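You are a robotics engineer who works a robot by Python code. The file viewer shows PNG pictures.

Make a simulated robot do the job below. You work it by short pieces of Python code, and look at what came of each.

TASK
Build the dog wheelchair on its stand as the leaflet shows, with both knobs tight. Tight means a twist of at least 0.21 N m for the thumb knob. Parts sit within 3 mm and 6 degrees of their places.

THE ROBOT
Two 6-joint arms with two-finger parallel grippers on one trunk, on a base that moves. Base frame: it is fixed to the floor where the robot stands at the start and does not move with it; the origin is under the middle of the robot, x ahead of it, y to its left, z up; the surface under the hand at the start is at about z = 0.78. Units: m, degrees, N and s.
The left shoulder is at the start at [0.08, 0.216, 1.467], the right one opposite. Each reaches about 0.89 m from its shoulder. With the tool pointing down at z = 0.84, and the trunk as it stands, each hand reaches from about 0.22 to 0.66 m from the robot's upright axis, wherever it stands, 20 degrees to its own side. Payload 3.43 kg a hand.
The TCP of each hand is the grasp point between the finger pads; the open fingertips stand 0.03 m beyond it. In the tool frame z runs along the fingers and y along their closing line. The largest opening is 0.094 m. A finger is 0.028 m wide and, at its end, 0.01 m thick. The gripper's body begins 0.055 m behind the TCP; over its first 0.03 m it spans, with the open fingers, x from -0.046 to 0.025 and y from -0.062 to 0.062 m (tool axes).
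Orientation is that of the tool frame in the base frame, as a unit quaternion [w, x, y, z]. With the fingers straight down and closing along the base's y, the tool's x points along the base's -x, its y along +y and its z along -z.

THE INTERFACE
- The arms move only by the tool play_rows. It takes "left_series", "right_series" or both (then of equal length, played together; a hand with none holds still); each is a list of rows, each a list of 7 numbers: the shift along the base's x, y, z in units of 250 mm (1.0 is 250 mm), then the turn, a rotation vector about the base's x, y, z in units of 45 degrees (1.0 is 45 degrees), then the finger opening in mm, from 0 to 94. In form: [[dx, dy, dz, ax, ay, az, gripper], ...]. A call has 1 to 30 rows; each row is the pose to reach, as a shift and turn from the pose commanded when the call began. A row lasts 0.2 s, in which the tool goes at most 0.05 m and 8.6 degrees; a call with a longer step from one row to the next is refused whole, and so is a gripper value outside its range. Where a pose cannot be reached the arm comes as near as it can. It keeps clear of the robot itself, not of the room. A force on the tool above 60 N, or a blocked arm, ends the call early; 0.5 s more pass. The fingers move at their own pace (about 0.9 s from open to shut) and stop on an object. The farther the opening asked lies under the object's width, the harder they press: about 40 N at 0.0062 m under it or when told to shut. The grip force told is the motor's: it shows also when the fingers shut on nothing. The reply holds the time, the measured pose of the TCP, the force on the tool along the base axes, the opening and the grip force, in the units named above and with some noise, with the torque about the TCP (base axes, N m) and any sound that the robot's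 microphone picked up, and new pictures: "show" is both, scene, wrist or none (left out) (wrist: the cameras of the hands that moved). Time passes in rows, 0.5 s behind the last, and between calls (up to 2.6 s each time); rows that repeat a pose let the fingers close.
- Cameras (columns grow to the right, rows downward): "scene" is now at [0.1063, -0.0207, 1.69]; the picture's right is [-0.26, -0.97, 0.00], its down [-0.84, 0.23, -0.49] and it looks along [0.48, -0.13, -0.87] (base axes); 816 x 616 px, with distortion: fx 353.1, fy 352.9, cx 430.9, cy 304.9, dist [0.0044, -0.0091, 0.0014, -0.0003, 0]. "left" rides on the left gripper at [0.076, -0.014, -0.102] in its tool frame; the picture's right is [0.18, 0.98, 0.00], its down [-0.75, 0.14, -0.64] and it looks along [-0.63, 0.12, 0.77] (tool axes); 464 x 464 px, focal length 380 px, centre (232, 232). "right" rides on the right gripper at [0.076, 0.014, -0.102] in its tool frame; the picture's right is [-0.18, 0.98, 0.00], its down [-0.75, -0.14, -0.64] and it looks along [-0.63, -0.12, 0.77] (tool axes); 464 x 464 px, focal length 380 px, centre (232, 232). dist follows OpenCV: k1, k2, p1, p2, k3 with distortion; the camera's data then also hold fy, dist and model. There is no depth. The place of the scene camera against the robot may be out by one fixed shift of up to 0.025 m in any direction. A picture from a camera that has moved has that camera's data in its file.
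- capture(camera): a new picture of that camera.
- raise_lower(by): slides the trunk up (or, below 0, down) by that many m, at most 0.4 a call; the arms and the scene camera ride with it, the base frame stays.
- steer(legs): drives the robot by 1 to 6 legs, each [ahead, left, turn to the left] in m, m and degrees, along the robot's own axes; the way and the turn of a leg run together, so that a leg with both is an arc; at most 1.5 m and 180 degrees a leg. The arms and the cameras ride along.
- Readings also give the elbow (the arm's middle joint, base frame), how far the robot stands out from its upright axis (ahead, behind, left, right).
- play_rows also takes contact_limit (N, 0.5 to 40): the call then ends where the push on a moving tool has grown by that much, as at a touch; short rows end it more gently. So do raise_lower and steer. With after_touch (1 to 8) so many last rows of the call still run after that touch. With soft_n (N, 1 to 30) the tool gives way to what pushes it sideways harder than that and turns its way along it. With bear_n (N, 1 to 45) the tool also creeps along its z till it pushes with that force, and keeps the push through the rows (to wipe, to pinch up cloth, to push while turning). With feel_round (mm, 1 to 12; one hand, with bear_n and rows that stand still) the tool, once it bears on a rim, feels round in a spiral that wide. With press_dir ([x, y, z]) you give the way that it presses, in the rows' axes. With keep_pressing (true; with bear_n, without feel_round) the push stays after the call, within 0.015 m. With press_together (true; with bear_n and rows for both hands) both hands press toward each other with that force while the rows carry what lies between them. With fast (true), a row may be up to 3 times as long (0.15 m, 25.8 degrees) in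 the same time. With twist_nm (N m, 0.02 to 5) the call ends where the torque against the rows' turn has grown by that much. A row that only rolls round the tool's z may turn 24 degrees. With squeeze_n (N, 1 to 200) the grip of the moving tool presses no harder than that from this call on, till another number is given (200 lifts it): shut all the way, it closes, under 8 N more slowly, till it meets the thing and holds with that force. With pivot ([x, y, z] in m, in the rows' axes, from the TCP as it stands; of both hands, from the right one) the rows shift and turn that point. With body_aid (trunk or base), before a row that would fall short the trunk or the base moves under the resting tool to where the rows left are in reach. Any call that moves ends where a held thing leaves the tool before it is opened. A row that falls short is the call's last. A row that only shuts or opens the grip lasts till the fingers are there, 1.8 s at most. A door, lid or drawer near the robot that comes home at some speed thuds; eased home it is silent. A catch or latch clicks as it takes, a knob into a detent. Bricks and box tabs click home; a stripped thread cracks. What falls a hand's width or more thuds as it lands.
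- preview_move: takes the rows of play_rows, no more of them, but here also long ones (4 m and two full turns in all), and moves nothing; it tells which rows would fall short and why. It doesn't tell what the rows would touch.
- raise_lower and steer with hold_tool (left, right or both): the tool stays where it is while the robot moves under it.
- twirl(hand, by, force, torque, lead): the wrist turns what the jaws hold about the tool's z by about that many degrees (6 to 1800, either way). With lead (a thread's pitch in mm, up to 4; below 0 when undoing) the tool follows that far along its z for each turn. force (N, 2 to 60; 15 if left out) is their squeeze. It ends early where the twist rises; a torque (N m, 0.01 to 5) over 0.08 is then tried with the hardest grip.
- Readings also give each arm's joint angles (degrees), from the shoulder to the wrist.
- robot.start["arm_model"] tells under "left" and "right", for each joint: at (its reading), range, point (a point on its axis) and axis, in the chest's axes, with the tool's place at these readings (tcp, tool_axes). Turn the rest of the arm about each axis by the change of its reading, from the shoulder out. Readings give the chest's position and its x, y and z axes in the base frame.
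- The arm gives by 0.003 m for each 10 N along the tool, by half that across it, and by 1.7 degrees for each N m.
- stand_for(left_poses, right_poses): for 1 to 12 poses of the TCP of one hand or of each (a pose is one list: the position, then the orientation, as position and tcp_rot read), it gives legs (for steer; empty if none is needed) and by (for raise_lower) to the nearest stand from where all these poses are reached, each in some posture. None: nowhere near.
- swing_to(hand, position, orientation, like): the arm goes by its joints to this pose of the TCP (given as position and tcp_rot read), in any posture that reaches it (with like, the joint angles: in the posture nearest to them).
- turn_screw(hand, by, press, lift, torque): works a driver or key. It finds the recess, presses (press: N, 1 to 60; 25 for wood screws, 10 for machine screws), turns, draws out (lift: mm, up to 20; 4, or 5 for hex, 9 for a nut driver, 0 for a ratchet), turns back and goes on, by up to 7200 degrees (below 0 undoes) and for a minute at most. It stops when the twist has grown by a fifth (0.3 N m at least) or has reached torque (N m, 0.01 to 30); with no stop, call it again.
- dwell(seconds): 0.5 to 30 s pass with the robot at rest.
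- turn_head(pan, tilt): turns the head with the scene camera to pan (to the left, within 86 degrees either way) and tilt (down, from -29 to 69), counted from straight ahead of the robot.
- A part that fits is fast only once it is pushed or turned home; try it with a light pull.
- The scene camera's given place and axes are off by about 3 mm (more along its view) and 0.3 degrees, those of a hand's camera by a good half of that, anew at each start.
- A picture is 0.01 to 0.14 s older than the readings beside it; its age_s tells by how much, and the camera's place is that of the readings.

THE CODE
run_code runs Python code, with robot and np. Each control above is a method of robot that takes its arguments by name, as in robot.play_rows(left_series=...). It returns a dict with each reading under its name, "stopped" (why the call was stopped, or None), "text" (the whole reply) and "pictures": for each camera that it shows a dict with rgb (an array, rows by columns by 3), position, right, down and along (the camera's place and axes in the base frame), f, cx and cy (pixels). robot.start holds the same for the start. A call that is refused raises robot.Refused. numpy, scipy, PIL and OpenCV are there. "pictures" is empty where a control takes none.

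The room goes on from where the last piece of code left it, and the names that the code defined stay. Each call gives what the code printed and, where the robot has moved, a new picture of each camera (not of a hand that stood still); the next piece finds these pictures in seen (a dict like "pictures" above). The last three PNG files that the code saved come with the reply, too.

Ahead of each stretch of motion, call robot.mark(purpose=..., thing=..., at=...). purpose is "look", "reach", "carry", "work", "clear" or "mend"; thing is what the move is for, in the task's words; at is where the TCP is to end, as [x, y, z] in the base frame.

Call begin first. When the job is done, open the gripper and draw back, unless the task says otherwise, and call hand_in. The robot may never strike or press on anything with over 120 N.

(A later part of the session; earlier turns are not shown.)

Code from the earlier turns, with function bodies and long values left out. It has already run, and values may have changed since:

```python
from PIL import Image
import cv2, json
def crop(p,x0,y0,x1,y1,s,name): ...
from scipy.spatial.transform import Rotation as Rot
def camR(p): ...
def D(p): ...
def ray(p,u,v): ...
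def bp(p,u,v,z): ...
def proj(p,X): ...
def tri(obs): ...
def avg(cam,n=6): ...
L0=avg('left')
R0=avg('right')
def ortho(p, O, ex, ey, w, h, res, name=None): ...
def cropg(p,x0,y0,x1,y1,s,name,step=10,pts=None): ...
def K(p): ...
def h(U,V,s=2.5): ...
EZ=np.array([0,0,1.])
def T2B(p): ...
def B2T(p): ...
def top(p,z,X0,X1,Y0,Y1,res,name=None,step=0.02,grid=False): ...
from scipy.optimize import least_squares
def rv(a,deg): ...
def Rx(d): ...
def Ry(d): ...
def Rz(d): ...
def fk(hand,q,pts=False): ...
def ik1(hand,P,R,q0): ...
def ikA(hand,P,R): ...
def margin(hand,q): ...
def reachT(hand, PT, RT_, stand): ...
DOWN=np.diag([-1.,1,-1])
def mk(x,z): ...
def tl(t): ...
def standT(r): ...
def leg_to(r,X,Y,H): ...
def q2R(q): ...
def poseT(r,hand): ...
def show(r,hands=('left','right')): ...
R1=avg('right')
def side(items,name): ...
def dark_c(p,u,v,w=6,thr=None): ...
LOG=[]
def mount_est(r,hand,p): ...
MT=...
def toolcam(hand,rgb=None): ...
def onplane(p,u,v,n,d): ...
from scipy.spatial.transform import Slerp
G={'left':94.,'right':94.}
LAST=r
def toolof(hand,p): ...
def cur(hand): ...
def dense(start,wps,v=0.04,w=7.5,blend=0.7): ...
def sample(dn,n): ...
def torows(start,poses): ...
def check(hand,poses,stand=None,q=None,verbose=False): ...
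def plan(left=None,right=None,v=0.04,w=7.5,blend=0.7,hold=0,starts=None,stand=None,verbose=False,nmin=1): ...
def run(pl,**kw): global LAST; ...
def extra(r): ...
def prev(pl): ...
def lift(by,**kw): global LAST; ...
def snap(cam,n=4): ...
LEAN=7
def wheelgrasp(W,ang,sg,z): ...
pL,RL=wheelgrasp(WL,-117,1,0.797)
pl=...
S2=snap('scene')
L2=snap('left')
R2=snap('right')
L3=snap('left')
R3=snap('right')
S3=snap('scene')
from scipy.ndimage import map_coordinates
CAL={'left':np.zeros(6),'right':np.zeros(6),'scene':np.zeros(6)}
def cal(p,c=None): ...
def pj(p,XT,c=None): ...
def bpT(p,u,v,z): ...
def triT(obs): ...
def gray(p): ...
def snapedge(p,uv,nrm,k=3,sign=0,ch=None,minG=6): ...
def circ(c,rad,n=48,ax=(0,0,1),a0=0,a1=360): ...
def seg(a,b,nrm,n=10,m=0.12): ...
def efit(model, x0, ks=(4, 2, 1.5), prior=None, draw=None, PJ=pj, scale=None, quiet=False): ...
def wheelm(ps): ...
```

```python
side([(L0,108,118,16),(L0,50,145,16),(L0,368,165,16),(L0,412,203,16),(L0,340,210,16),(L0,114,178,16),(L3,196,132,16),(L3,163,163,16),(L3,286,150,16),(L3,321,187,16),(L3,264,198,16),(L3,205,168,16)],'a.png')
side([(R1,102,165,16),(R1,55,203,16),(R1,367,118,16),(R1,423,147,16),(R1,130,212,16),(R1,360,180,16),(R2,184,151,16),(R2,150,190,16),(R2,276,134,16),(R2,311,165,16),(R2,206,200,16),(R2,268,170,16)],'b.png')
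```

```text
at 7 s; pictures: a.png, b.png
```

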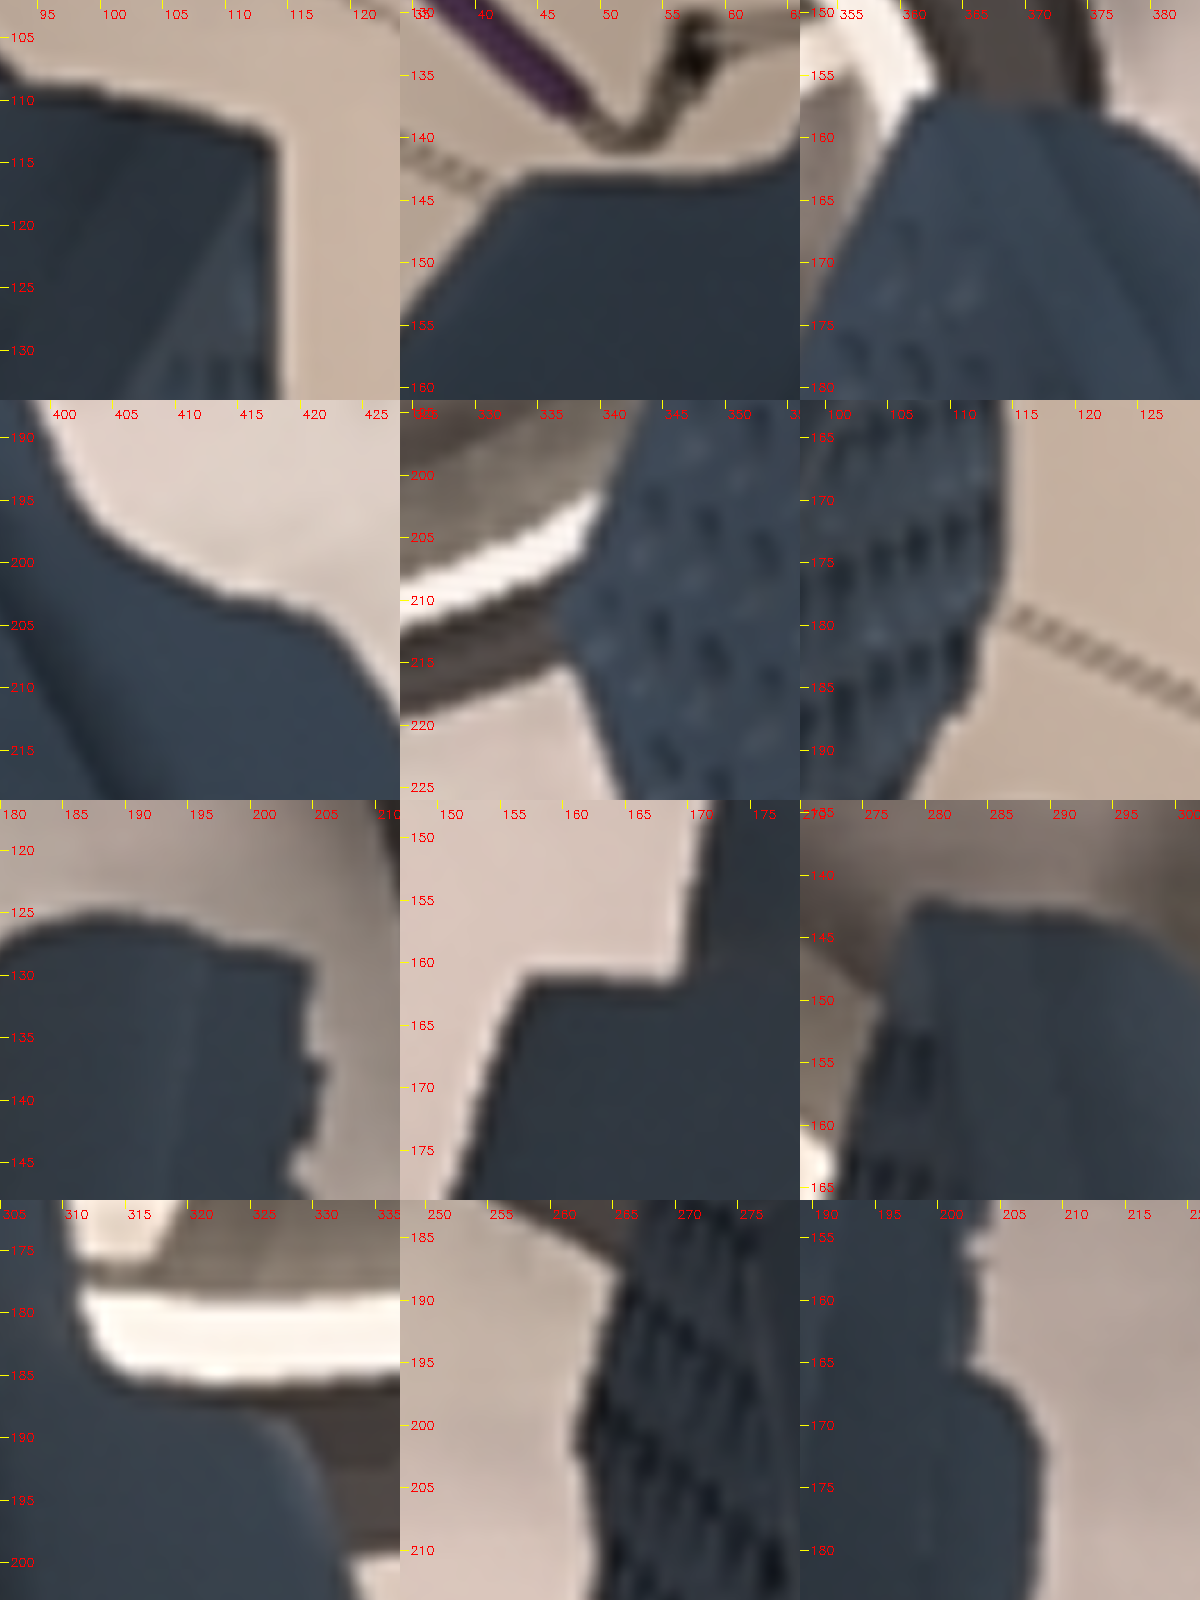

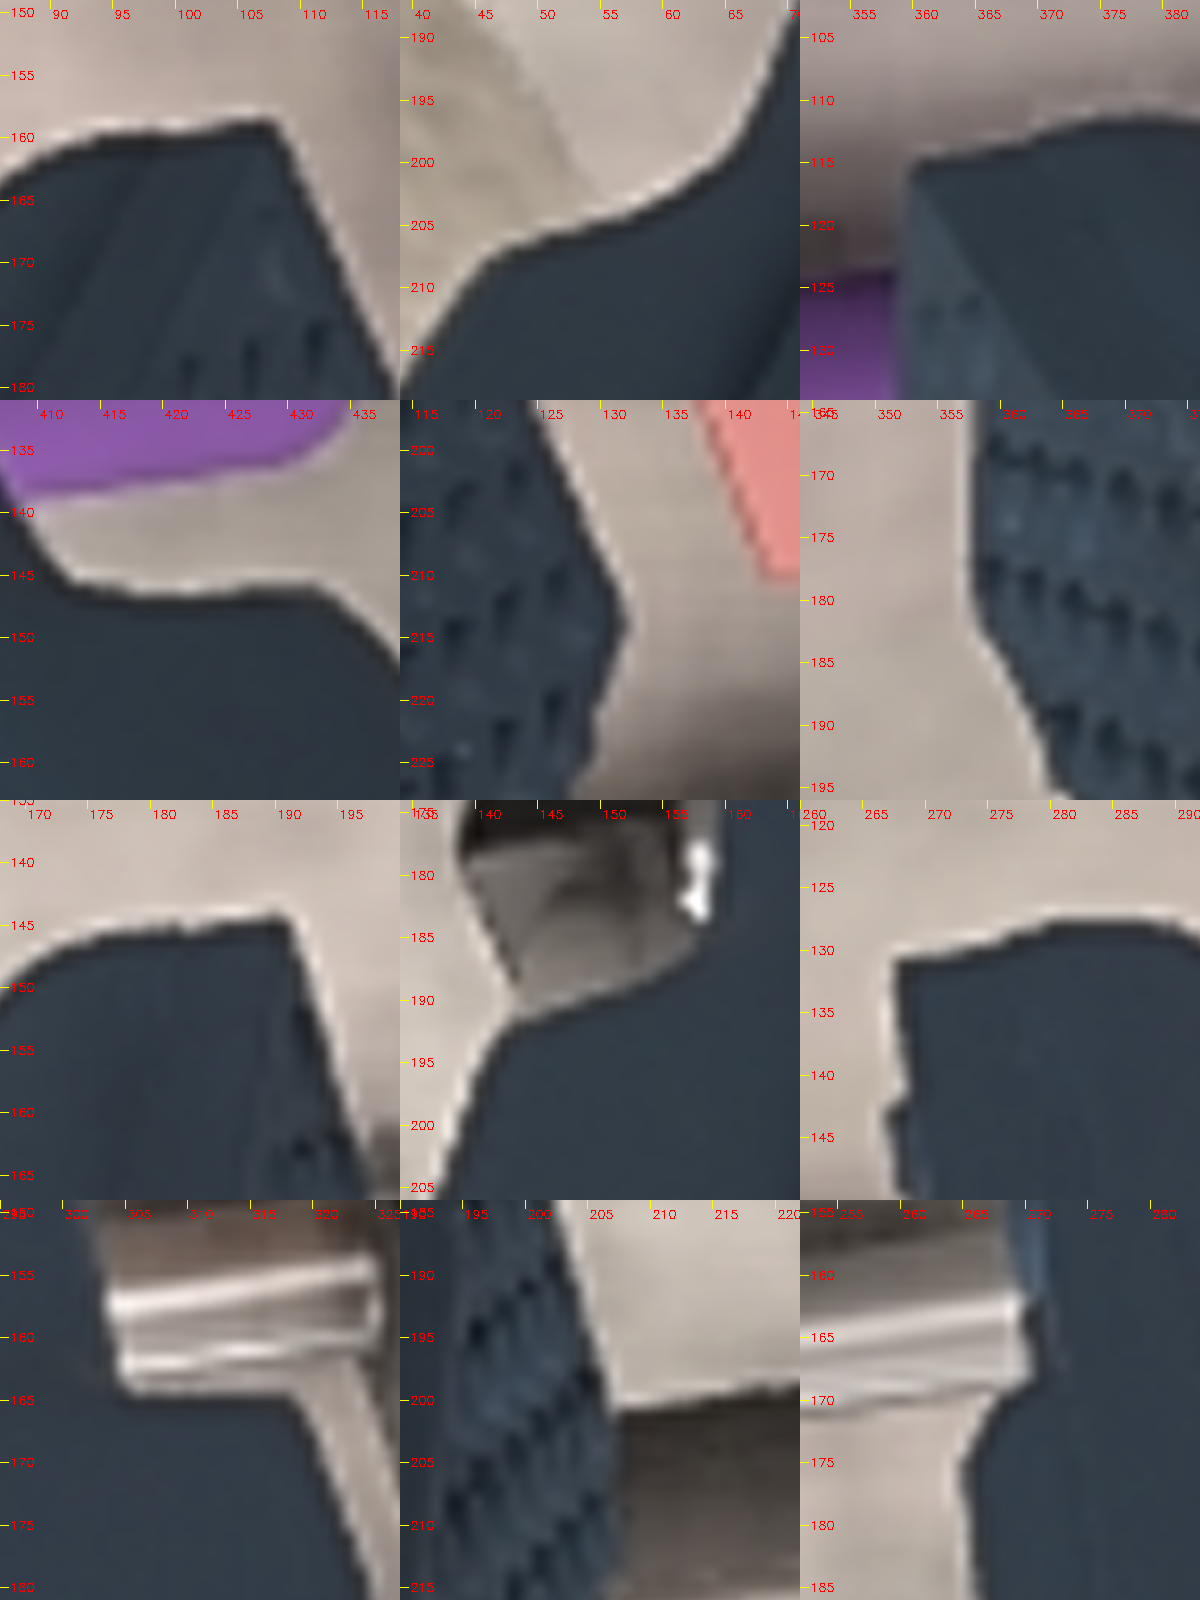

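```python
PAIR={'left':[(robot.start,L0),(LOG[0],L2),(LOG[1],L3)],'right':[(robot.start,R0),(LOG[0],R2),(LOG[1],R3)]}
for hd in PAIR:
    for rr,p in PAIR[hd]:
        a,b=mount_est(rr,hd,p); print(hd,a,Rot.from_matrix(b@MT[hd][1].T).as_rotvec(degrees=True).round(2))
FO={'left':[(1,-1,.0942,114.3,112.8,1),(-1,-1,.0942,114.3,177.5,.4),(1,1,.0942,361.7,156.8,1),(-1,1,.0942,336,211.5,.5),(1,-1,.0271,205,128.7,1),(1,1,.0271,279,141.8,1),(-1,1,.0271,261.8,201,.3)],
'right':[(1,-1,.094,108.2,158.3,1),(-1,-1,.094,131.6,213.5,.5),(1,1,.094,359.4,115,1),(-1,1,.094,357.6,181,.4),(1,-1,.0271,191.1,144,1),(1,1,.0271,267.3,130.6,1)]}
def fres(hd,c,g):
    tc=toolcam(hd);tc['cam']=hd
    return np.concatenate([(proj(cal(tc,c),[sx*g[0],sy*(w/2+g[1]),g[2]])[0]-[u,v])*wt/0.4 for sx,sy,w,u,v,wt in FO[hd]])
PR=np.array([.0015,.0015,.002,.003,.003,.003])
def f(x): return np.r_[fres('left',x[:6],x[12:]),fres('right',x[6:12],x[12:]),x[:6]/PR,x[6:12]/PR,(x[14]-0.03)/0.0005]
s=least_squares(f,np.r_[np.zeros(12),0.013,0,0.03],x_scale=0.001); print((s.x*1000).round(2)); print((s.fun*0.4).round(1))
CAL['left']=s.x[:6].copy();CAL['right']=s.x[6:12].copy()
wl=efit(wheelm([L2,L3]),[0.1067,0.2743,0.8005,0.0585,0.0532,0.8035,0.0139],ks=(6,3,2));print(wl)
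wr=efit(wheelm([R2,R3]),[0.1807,-0.5247,0.8037,0.0585,0.0533,0.8066,0.014],ks=(6,3,2));print(wr)
print(efit(wheelm([L0,L2,L3]),wl,ks=(6,3,2)))
top(cal(L3),wl[2],0.02,0.19,0.19,0.36,0.0002,'a.png',step=0.01);top(cal(R3),wr[2],0.09,0.27,-0.61,-0.37,0.0002,'b.png',step=0.01)
```

```text
left [ 0.0768 -0.0154 -0.102 ] [0. 0. 0.]
left [ 0.0773 -0.0136 -0.1032] [0.03 0.03 0.12]
left [ 0.0766 -0.0138 -0.1018] [-0.05 -0.06  0.15]
right [ 0.0762  0.015  -0.1013] [0. 0. 0.]
right [ 0.0781  0.0135 -0.1017] [ 0.02 -0.28  0.18]
right [ 0.0757  0.0126 -0.1027] [-0.09 -0.29 -0.  ]
[-1.26  0.91 -2.26 -0.06 -0.98 -0.97 -1.57 -0.1   0.    0.17 -0.37 -1.48 13.91  0.89 30.17]
[-0.3 -0.   0.1 -0.2 -0.2 -0.2  0.1  0.2 -0.   0.2  0.3  0.2  0.1 -0.2 -0.3 -0.1  0.6  0.3  0.1 -0.  -0.  -0.4  0.2 -0.1 -0.3  0.3 -0.3  0.2 -0.5
 -0.  -0.1 -0.1 -0.4 -0.   0.   0.  -0.  -0.2  0.1]
  fit n 179 median|res| 0.21
[0.1052 0.2731 0.8029 0.0584 0.0531 0.8058 0.0139]
  fit n 193 median|res| 0.27
[ 0.1804 -0.5265  0.8036  0.0585  0.0533  0.8065  0.014 ]
  fit n 275 median|res| 0.33
[0.1078 0.2737 0.7983 0.0598 0.0543 0.8013 0.0142]
at 7 s; pictures: a.png, b.png
```

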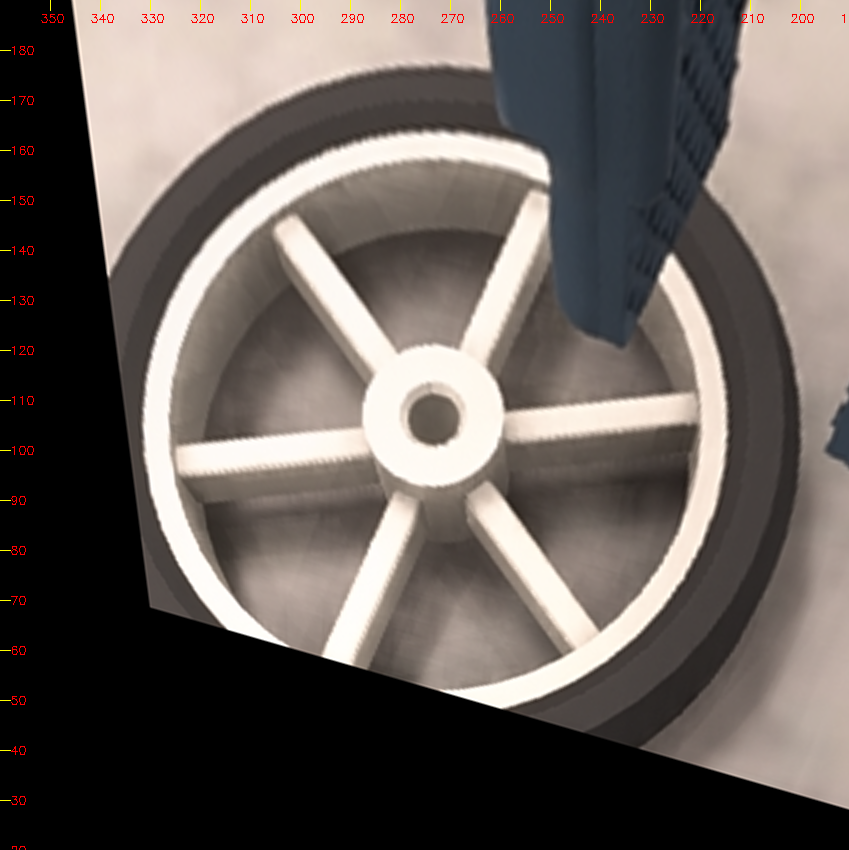

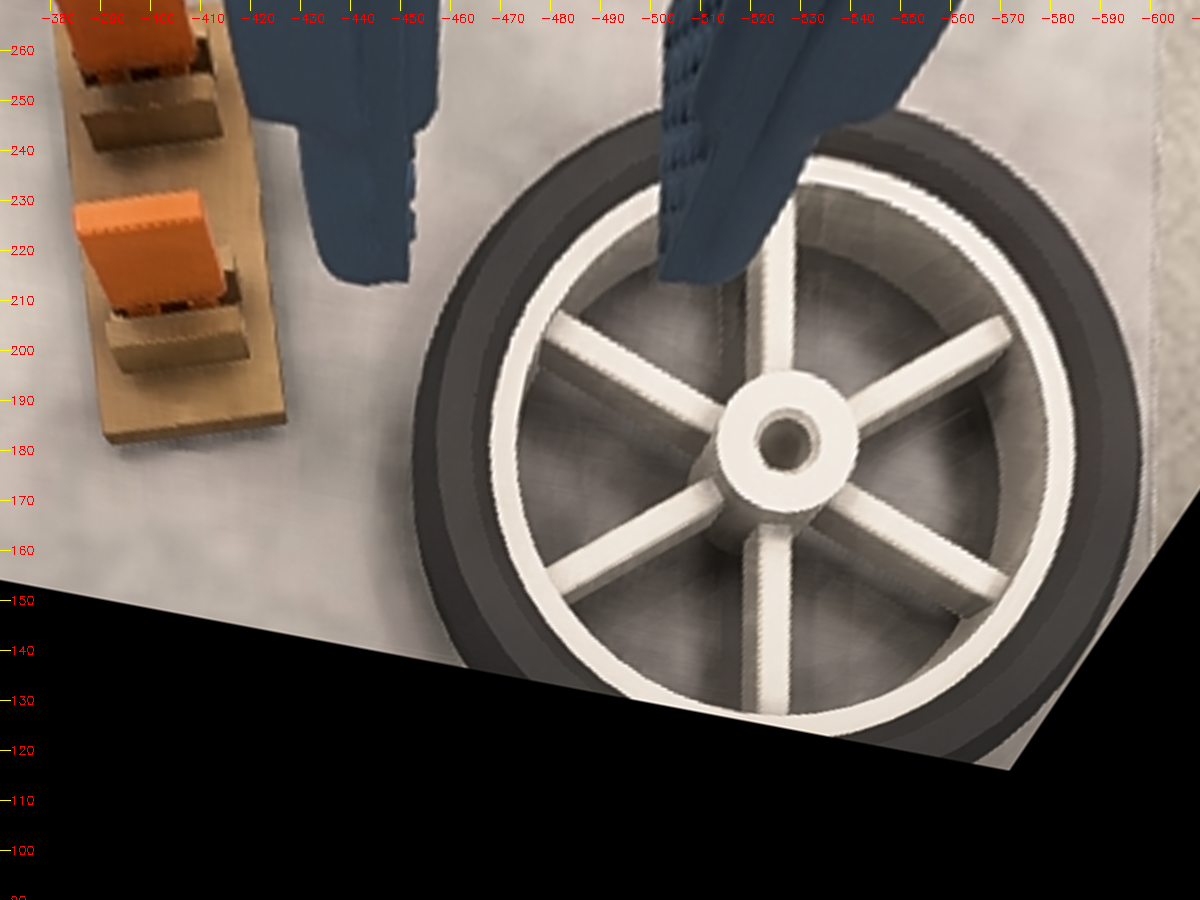

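```python
RG=0.0607
def wheelgrasp(W,ang,sg):
    d=np.array([np.cos(np.radians(ang)),np.sin(np.radians(ang)),0]); R=Rz(ang+90*sg)@Ry(-LEAN)@DOWN
    c=np.array([W[0],W[1],0.7935])+RG*d
    return c-R[:,2]*0.022,R
pL,RL=wheelgrasp(wl,-114.3,1); pR,RR=wheelgrasp(wr,89.3,-1); print(pL,pR)
pl=plan(left=[(pL+[0,0,0.028],RL,27)],right=[(pR+[0,0,0.028],RR,27)],v=0.03)
r=run(pl)
L4=snap('left');R4=snap('right')
print(toolof('left',L4)[0]-pL,toolof('right',R4)[0]-pR)
def wheel1(p):
    return lambda x: wheelm([p])([x[0],x[1],x[2],0.0585,0.0532,x[2]+0.003,0.014])
print(efit(wheel1(L4),wl[:3],ks=(6,3,2)),efit(wheel1(R4),wr[:3],ks=(6,3,2)))
```

```text
[0.0778 0.2189 0.8153] [ 0.1784 -0.4657  0.8153]
 check left rows 5 min margin 7.1 max step 3.2 elbow z 1.00 unreach [] end q [  1.   5.   0.  99.   3. -98. -25.]
 check right rows 5 min margin 15.9 max step 4.6 elbow z 1.07 unreach [] end q [ 28.  32.   0.  59.   3. -85. -27.]
t 7.9 stopped None stand [-0.4094  0.003   0.6     1.3618]
  left [0.0771 0.2181 0.8439] z [ 0.106 -0.053 -0.993] x [-0.906  0.406 -0.119] F [0.4 1.1 0. ] M [-0.01 -0.01  0.  ] w 0.0271 0.1 q [1.2, 5.1, 0.0, 99.3, 3.2, -98.4, -25.5]
  right [ 0.1782 -0.4662  0.8434] z [ 0.12  -0.002 -0.993] x [-0.993  0.017 -0.12 ] F [0.6 0.  0.7] M [0.02 0.01 0.01] w 0.0271 0.1 q [28.1, 32.0, 0.0, 59.7, 3.1, -85.6, -26.8]
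left joints allow a turn about the tool's z of: [140.0, -190.0] | right joints allow a turn about the tool's z of: [200.0, -140.0]
[-0.0016 -0.0017  0.0291] [-0.0013  0.0002  0.0273]
  fit n 12 median|res| 0.18
  fit n 79 median|res| 0.20
[0.1036 0.2724 0.8081] [ 0.1787 -0.5258  0.8019]
at 8 s; pictures: scene, right, left
```

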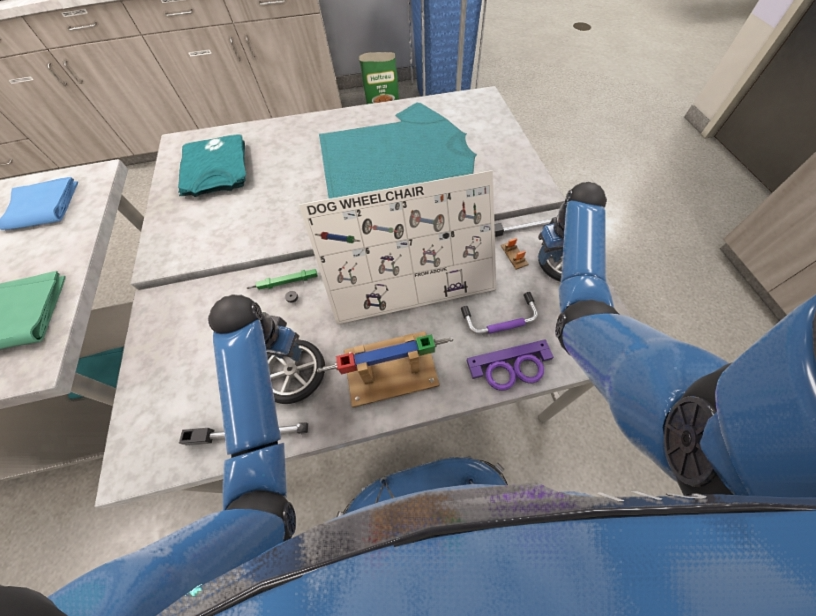

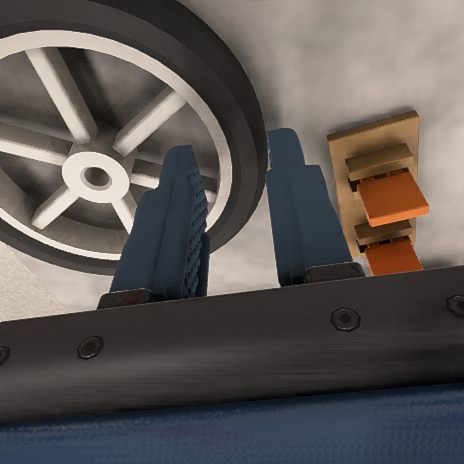

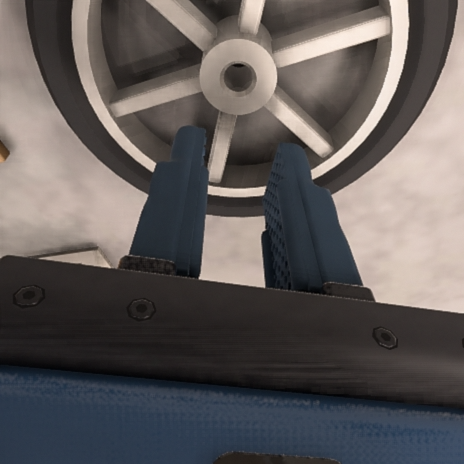

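```python
print(r['text'])
S4=snap('scene'); L4=snap('left')
a=cropg(S3,220,290,370,440,4.5,None);b=cropg(S4,220,290,370,440,4.5,None);Image.fromarray(np.hstack([a,b])).save('a.png')
c=bpT(L4,238,78,0.806);print(c)
wl2=efit(wheel1(L4),[c[0],c[1],0.803],ks=(6,3,2),draw='b.png');print(wl2)
top(cal(L4),0.803,-0.02,0.17,0.12,0.32,0.0002,'c.png',step=0.01)
```

```text
clock: 7.9
left_position: [0.7216, 0.1413, 0.8439]
left_tcp_rot: [0.054, 0.379, 0.923, -0.025]
left_ft_force: [0.8, 0.9, 0.0]
left_wrist_torque: [-0.01, -0.01, 0.0]
left_grip_width: 0.0271
left_grasp_force: 0.1
left_joint angles: [1.2, 5.1, 0.0, 99.3, 3.2, -98.4, -25.5]
left_elbow: [0.4034, 0.2578, 1.006]
right_position: [0.5766, -0.5351, 0.8434]
right_tcp_rot: [0.059, 0.186, 0.981, -0.011]
right_ft_force: [0.6, -0.2, 0.7]
right_wrist_torque: [0.02, 0.0, 0.01]
right_grip_width: 0.0271
right_grasp_force: 0.1
right_joint angles: [28.1, 32.0, 0.0, 59.7, 3.1, -85.6, -26.8]
right_elbow: [0.3415, -0.2874, 1.0742]
left joints allow a turn about the tool's z of: [140.0, -190.0]
right joints allow a turn about the tool's z of: [200.0, -140.0]
trunk travel left (down, up): [-0.693, 0.147]
robot x, y, heading: [0.1906, 0.1102, -19.9]
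stands out: [0.621, 0.378, 0.381, 0.523]
chest position: [0.1906, 0.1073, 1.3618]
chest axes: [[0.94, -0.3413, -0.0003], [0.3413, 0.94, 0.0], [0.0003, -0.0001, 1.0]]
head pan, tilt: [-15.2, 60.4]
[0.0477 0.224  0.806 ]
  fit n 70 median|res| 0.20
[0.0484 0.2237 0.8023]
at 8 s; pictures: a.png, b.png, c.png
```

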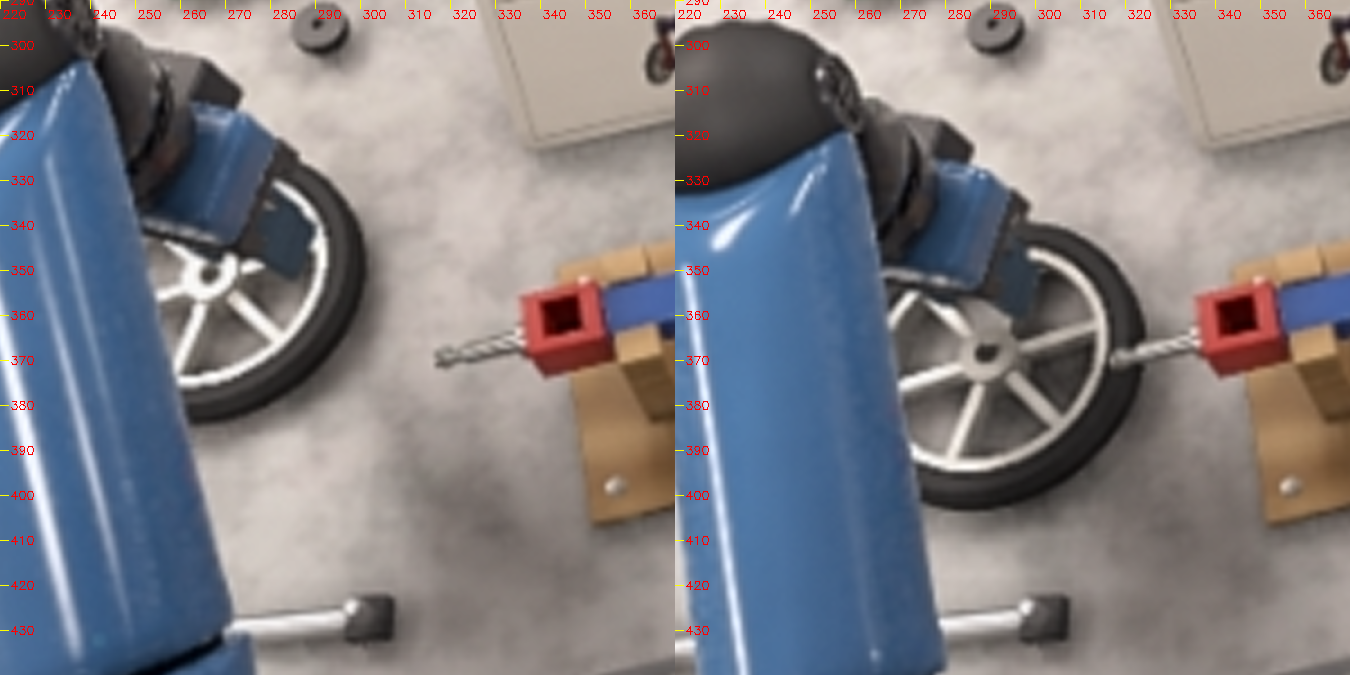

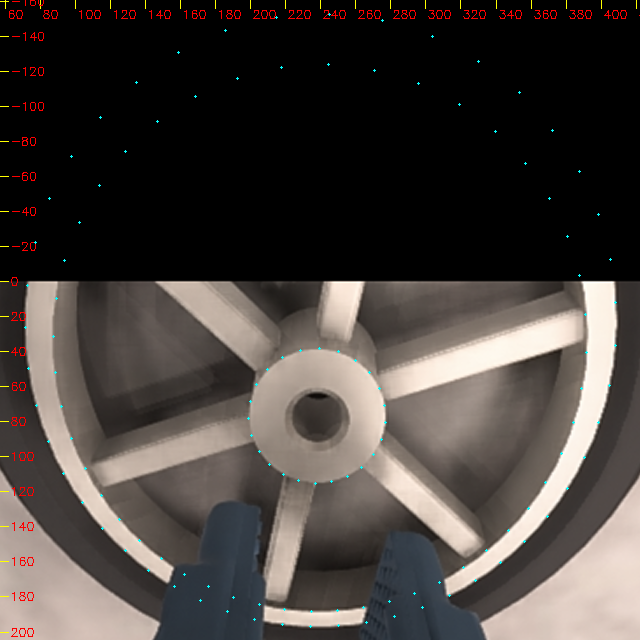

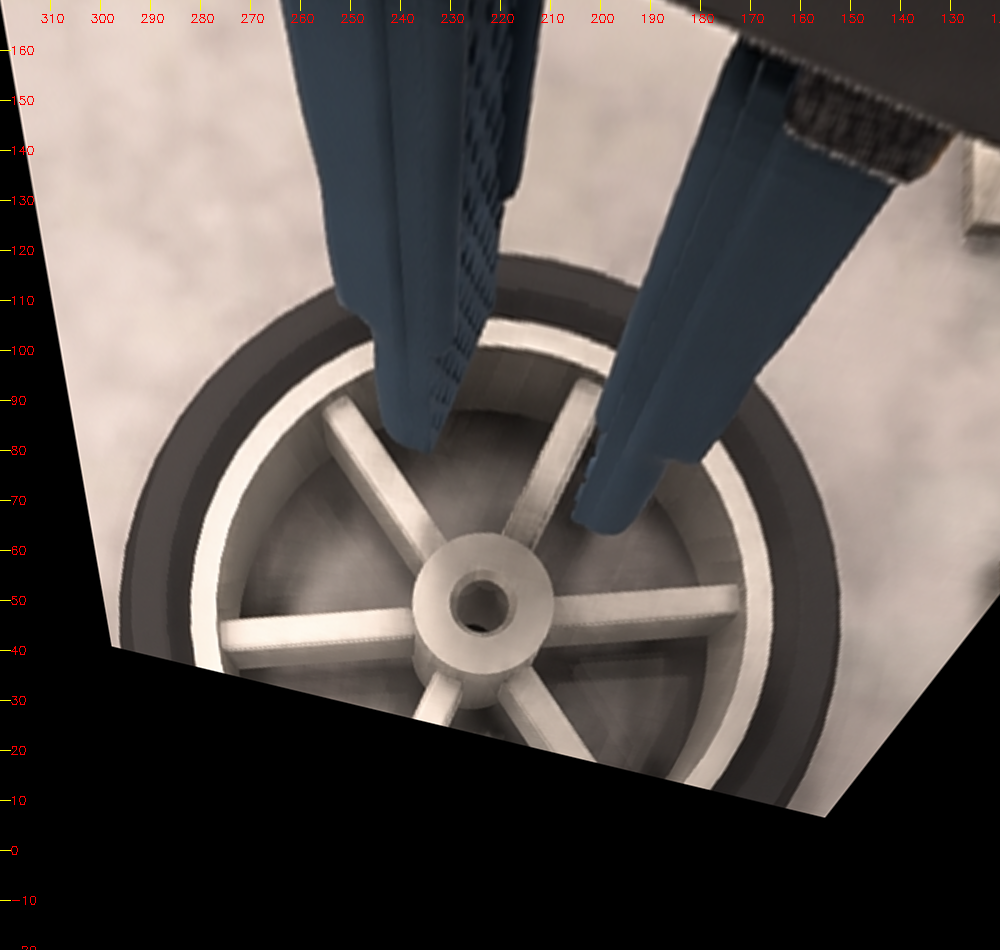

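```python
pL,RL=wheelgrasp(wl2,4.8,1); print(pL)
s0=cur('left'); Rm=Slerp([0,1],Rot.from_matrix([s0[1],RL]))(0.5).as_matrix()
pl=plan(left=[((s0[0]+pL)/2*[1,1,0]+[0.005,0.005,0.862],Rm,27),(pL+[0,0,0.030],RL,27)],w=8,blend=2); prev(pl)
robot.mark(purpose='reach',thing='left wheel',at=list(T2B(pL)))
r=run(pl)
L5=snap('left');R5=snap('right')
print(toolof('left',L5)[0]-pL,toolof('right',R5)[0]-pR)
print(efit(wheel1(L5),wl2[:3],ks=(6,3,2)),efit(wheel1(R5),wr[:3],ks=(6,3,2)))
```

```text
[0.1091 0.2261 0.8153]
 check left rows 17 min margin 12.4 max step 7.8 elbow z 1.00 unreach [] end q [  -3.   14.    0.   88.   -7. -103.   96.]
every row is in reach
t 11.9 stopped None stand [-0.4094  0.0031  0.6     1.3618]
  left [0.1105 0.2263 0.8436] z [-0.015  0.123 -0.992] x [ 0.094 -0.988 -0.123] F [-0.5  0.5 -0.3] M [-0.04  0.01  0.02] w 0.0271 0.1 q [-2.5, 14.4, 0.0, 87.2, -7.1, -102.5, 96.0]
left joints allow a turn about the tool's z of: [260.0, -70.0]
[0.0009 0.001  0.0298] [-0.0013  0.0002  0.027 ]
  fit n 10 median|res| 0.22
  fit n 77 median|res| 0.18
[0.0487 0.2238 0.8028] [ 0.1786 -0.5258  0.8019]
at 12 s; pictures: scene, left
```

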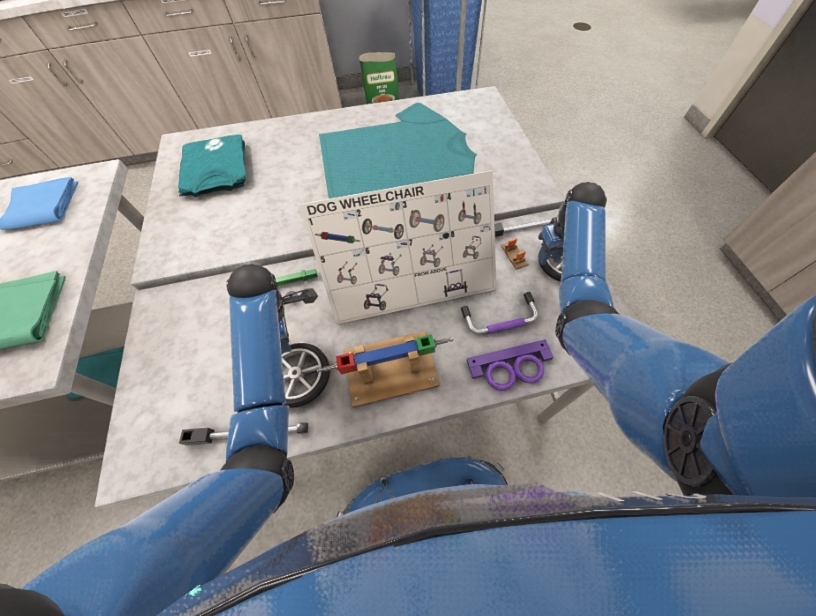

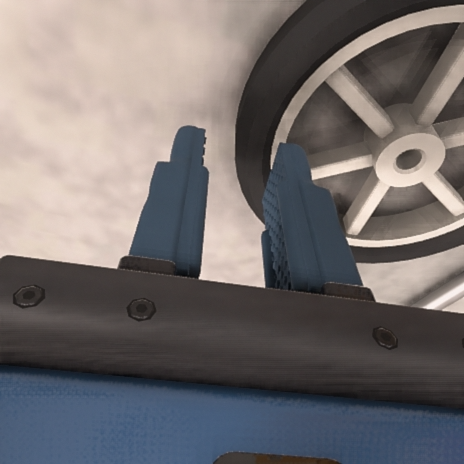

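```python
S5=snap('scene')
a=cropg(S4,220,290,370,440,4.5,None);b=cropg(S5,220,290,370,440,4.5,None);Image.fromarray(np.hstack([a,b])).save('a.png')
c=bpT(L5,408,160,0.806);print(c)
wl3=efit(wheel1(L5),[c[0],c[1],0.803],ks=(6,3,2),draw='b.png');print(wl3)
top(cal(L5),0.803,-0.06,0.17,0.12,0.32,0.0002,'c.png',step=0.01)
```

```text
[0.0393 0.2129 0.806 ]
  fit n 63 median|res| 0.17
[0.0383 0.2134 0.8028]
at 12 s; pictures: a.png, b.png, c.png
```

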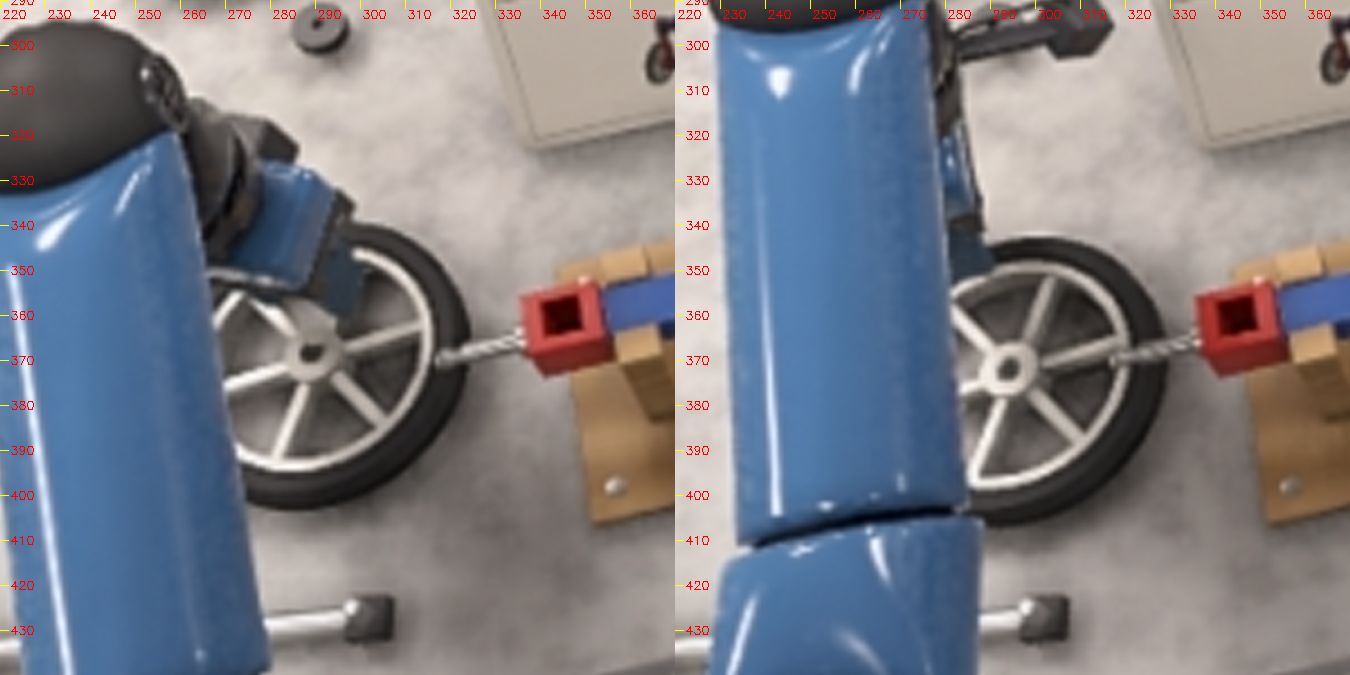

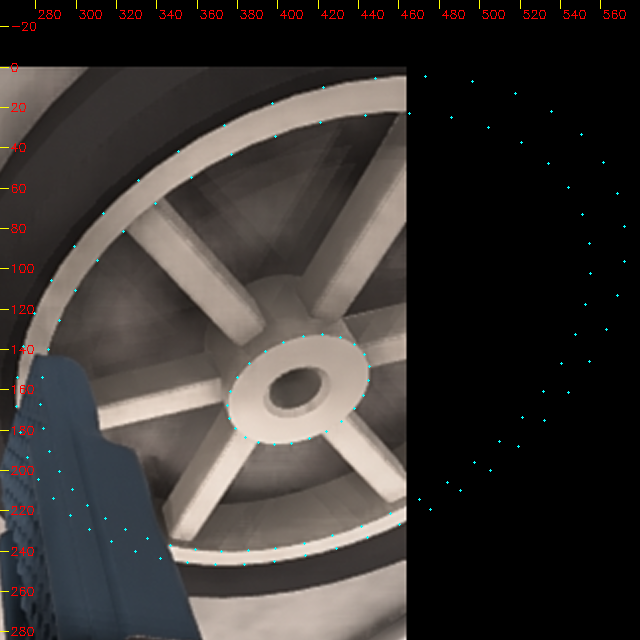

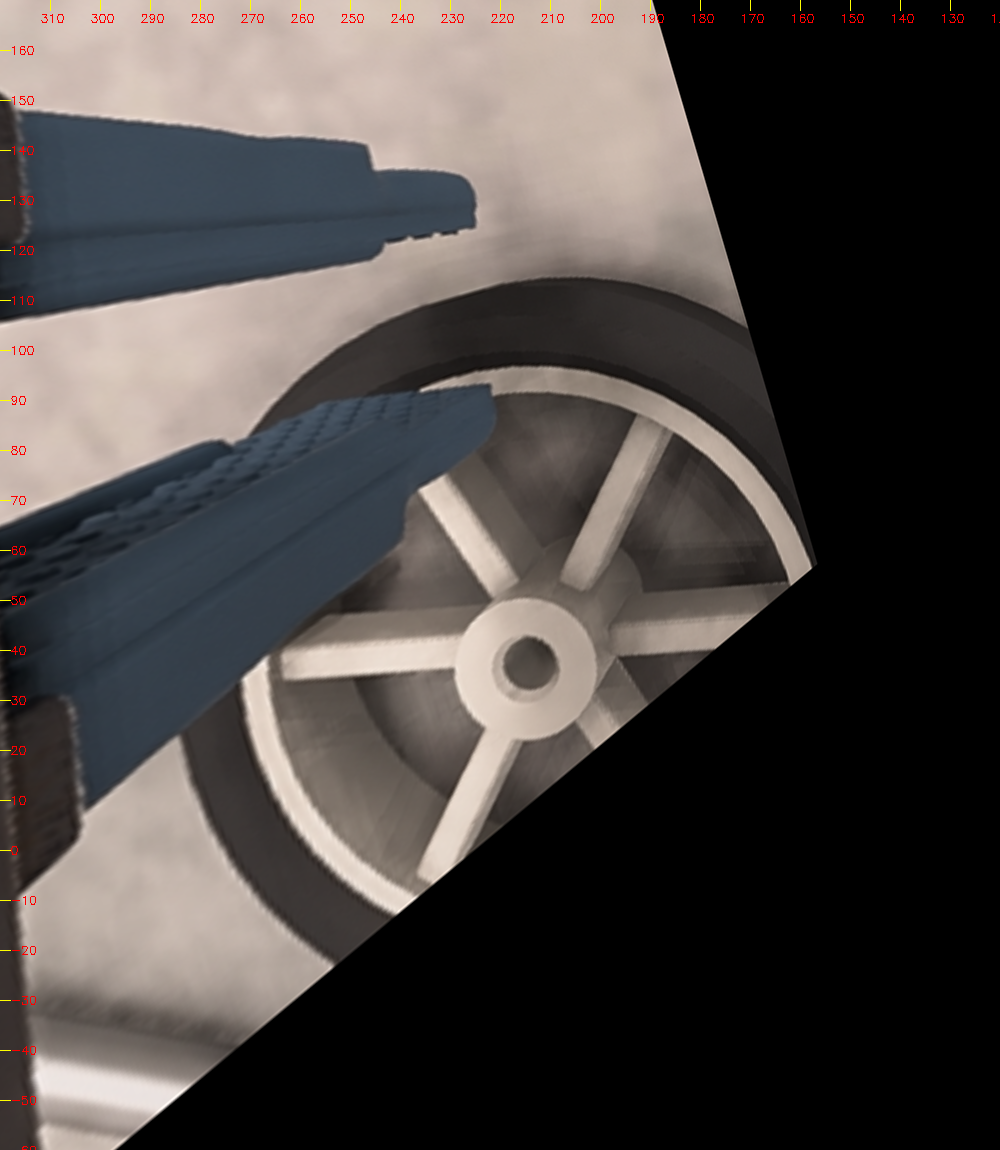

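```python
pL,RL=wheelgrasp(wl3,4.4,1); pR,RR=wheelgrasp([0.1786,-0.5258],89.3,-1); pR=pR+[0,0,-0.001]
pl=plan(left=[(pL+[0,0,0.025],RL,27),(pL,RL,27)],right=[(pR,RR,27)],v=0.008,blend=0.3)
robot.mark(purpose='reach',thing='wheels',at=list(T2B(pL)))
r=run(pl,contact_limit=6)
L6=snap('left');R6=snap('right')
print(toolof('left',L6)[0]-pL,toolof('right',R6)[0]-pR)
print(efit(wheel1(L6),wl3[:3],ks=(6,3,2)),efit(wheel1(R6),wr[:3],ks=(6,3,2)))
```

```text
check left rows 7 min margin 12.4 max step 1.3 elbow z 1.02 unreach [] end q [ -4.  12.   0.  85.  -7. -98.  97.]
 check right rows 7 min margin 30.1 max step 1.2 elbow z 1.08 unreach [] end q [ 28.  33.   0.  53.   3. -80. -28.]
t 14.2 stopped None stand [-0.4094  0.003   0.6     1.3618]
  left [0.0989 0.214  0.814 ] z [-0.011  0.123 -0.992] x [ 0.076 -0.989 -0.124] F [0.1 0.  0. ] M [ 0.01 -0.04 -0.01] w 0.0271 0.1 q [-4.2, 12.4, 0.0, 84.5, -7.1, -98.0, 97.2]
  right [ 0.1764 -0.4657  0.812 ] z [ 0.116 -0.004 -0.993] x [-0.993  0.015 -0.116] F [0.3 0.2 0.7] M [0.02 0.02 0.  ] w 0.0272 0.4 q [28.2, 32.7, 0.0, 53.1, 3.1, -79.7, -27.1]
left joints allow a turn about the tool's z of: [270.0, -70.0] | right joints allow a turn about the tool's z of: [200.0, -140.0]
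[ 0.0008 -0.0018 -0.0003] [ 0.0004 -0.0013  0.0004]
  fit n 70 median|res| 0.21
  fit n 72 median|res| 0.27
[0.0388 0.2119 0.8022] [ 0.1789 -0.5267  0.8036]
at 14 s; pictures: scene, right, left
```

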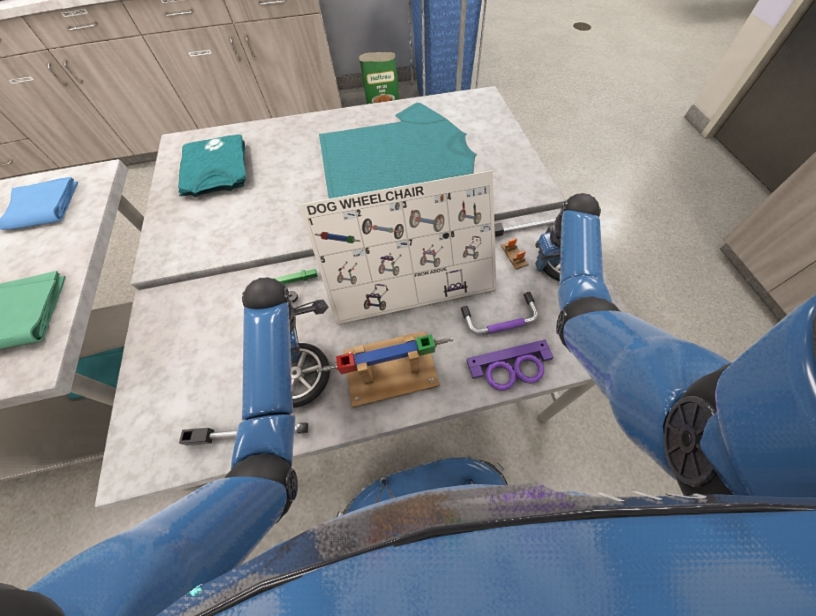

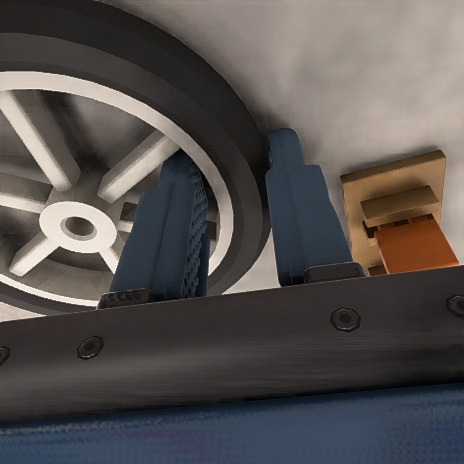

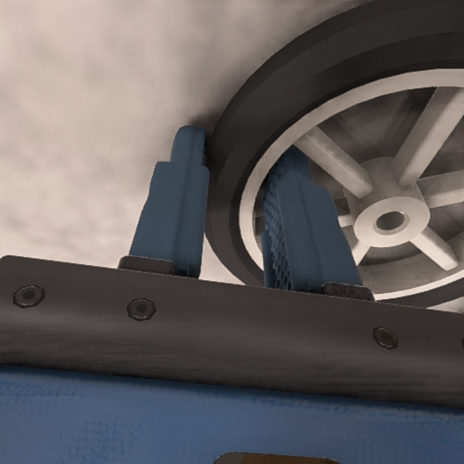

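```python
def grip(left=None,right=None,n=1,**kw):
    global LAST
    a={}
    for hd,g in (('left',left),('right',right)):
        if g is not None: a[hd+'_series']=[[0,0,0,0,0,0,g]]*n; G[hd]=g
    r=robot.play_rows(**a,**kw); LAST=r; LOG.append(r); show(r,[k[:-7] for k in a]); print(extra(r)); return r
r=grip(left=0,right=0)
L7=snap('left');R7=snap('right')
def intool(p):
    q=toolcam(p['cam'],p['rgb']); q['cam']=p['cam']; return q
def pjtool(p,X): return proj(cal(p),X)
def wheeltool(p,ax0):
    ax0=np.array(ax0,float); e1=np.cross([0,1,0],ax0);e1/=np.linalg.norm(e1);e2=np.cross(ax0,e1)
    def m(x):
        ax=ax0+e1*x[3]+e2*x[4];ax/=np.linalg.norm(ax); c=x[:3]
        return [(p,circ(c-ax*0.003,0.0585,96,ax),-1,None),(p,circ(c-ax*0.003,0.0532,96,ax),1,None),(p,circ(c,0.014,32,ax),-1,None)]
    return m,lambda x:(x[:3],(ax0+e1*x[3]+e2*x[4])/np.linalg.norm(ax0+e1*x[3]+e2*x[4]))
WH={}
for hd,p,W,nm in (('left',L7,[0.0388,0.2119,0.8052],'a.png'),('right',R7,[0.1789,-0.5267,0.8066],'b.png')):
    P_,R_=toolof(hd,p); c0=R_.T@(np.array(W)-P_); a0=R_.T@EZ
    m,gt=wheeltool(intool(p),a0); x=efit(m,np.r_[c0,0,0],ks=(8,4,2),PJ=pjtool,draw=nm); WH[hd]=gt(x); print(hd,c0,a0,'->',WH[hd],np.degrees(x[3:]))
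```

```text
t 14.9 stopped None stand [-0.4094  0.0031  0.6     1.3618]
  left [0.0993 0.2139 0.8137] z [-0.011  0.123 -0.992] x [ 0.076 -0.989 -0.124] F [-0.   0.1 -0.6] M [-0.   -0.09 -0.01] w 0.0213 39.6 q [-4.2, 12.4, 0.0, 84.5, -7.1, -97.8, 97.2]
  right [ 0.1774 -0.4649  0.8137] z [ 0.12  -0.001 -0.993] x [-0.993  0.013 -0.12 ] F [ 1.1  0.6 -0.3] M [ 0.06 -0.07  0.02] w 0.022 40.2 q [28.2, 32.8, 0.0, 53.1, 3.2, -79.8, -27.2]
left joints allow a turn about the tool's z of: [270.0, -70.0] | right joints allow a turn about the tool's z of: [200.0, -140.0]
  fit n 114 median|res| 0.16
left [-0.0003  0.0608  0.0105] [-0.1223 -0.0006 -0.9925] -> (array([0.0014, 0.0628, 0.0088]), array([-0.122 , -0.0045, -0.9925])) [-0.0141 -0.225 ]
  fit n 116 median|res| 0.19
right [-0.0014 -0.0604  0.0088] [-0.1226  0.0015 -0.9925] -> (array([-0.0009, -0.0629,  0.0092]), array([-0.1166,  0.0027, -0.9932])) [-0.3444  0.0674]
at 15 s; pictures: scene, right, left, a.png, b.png
```

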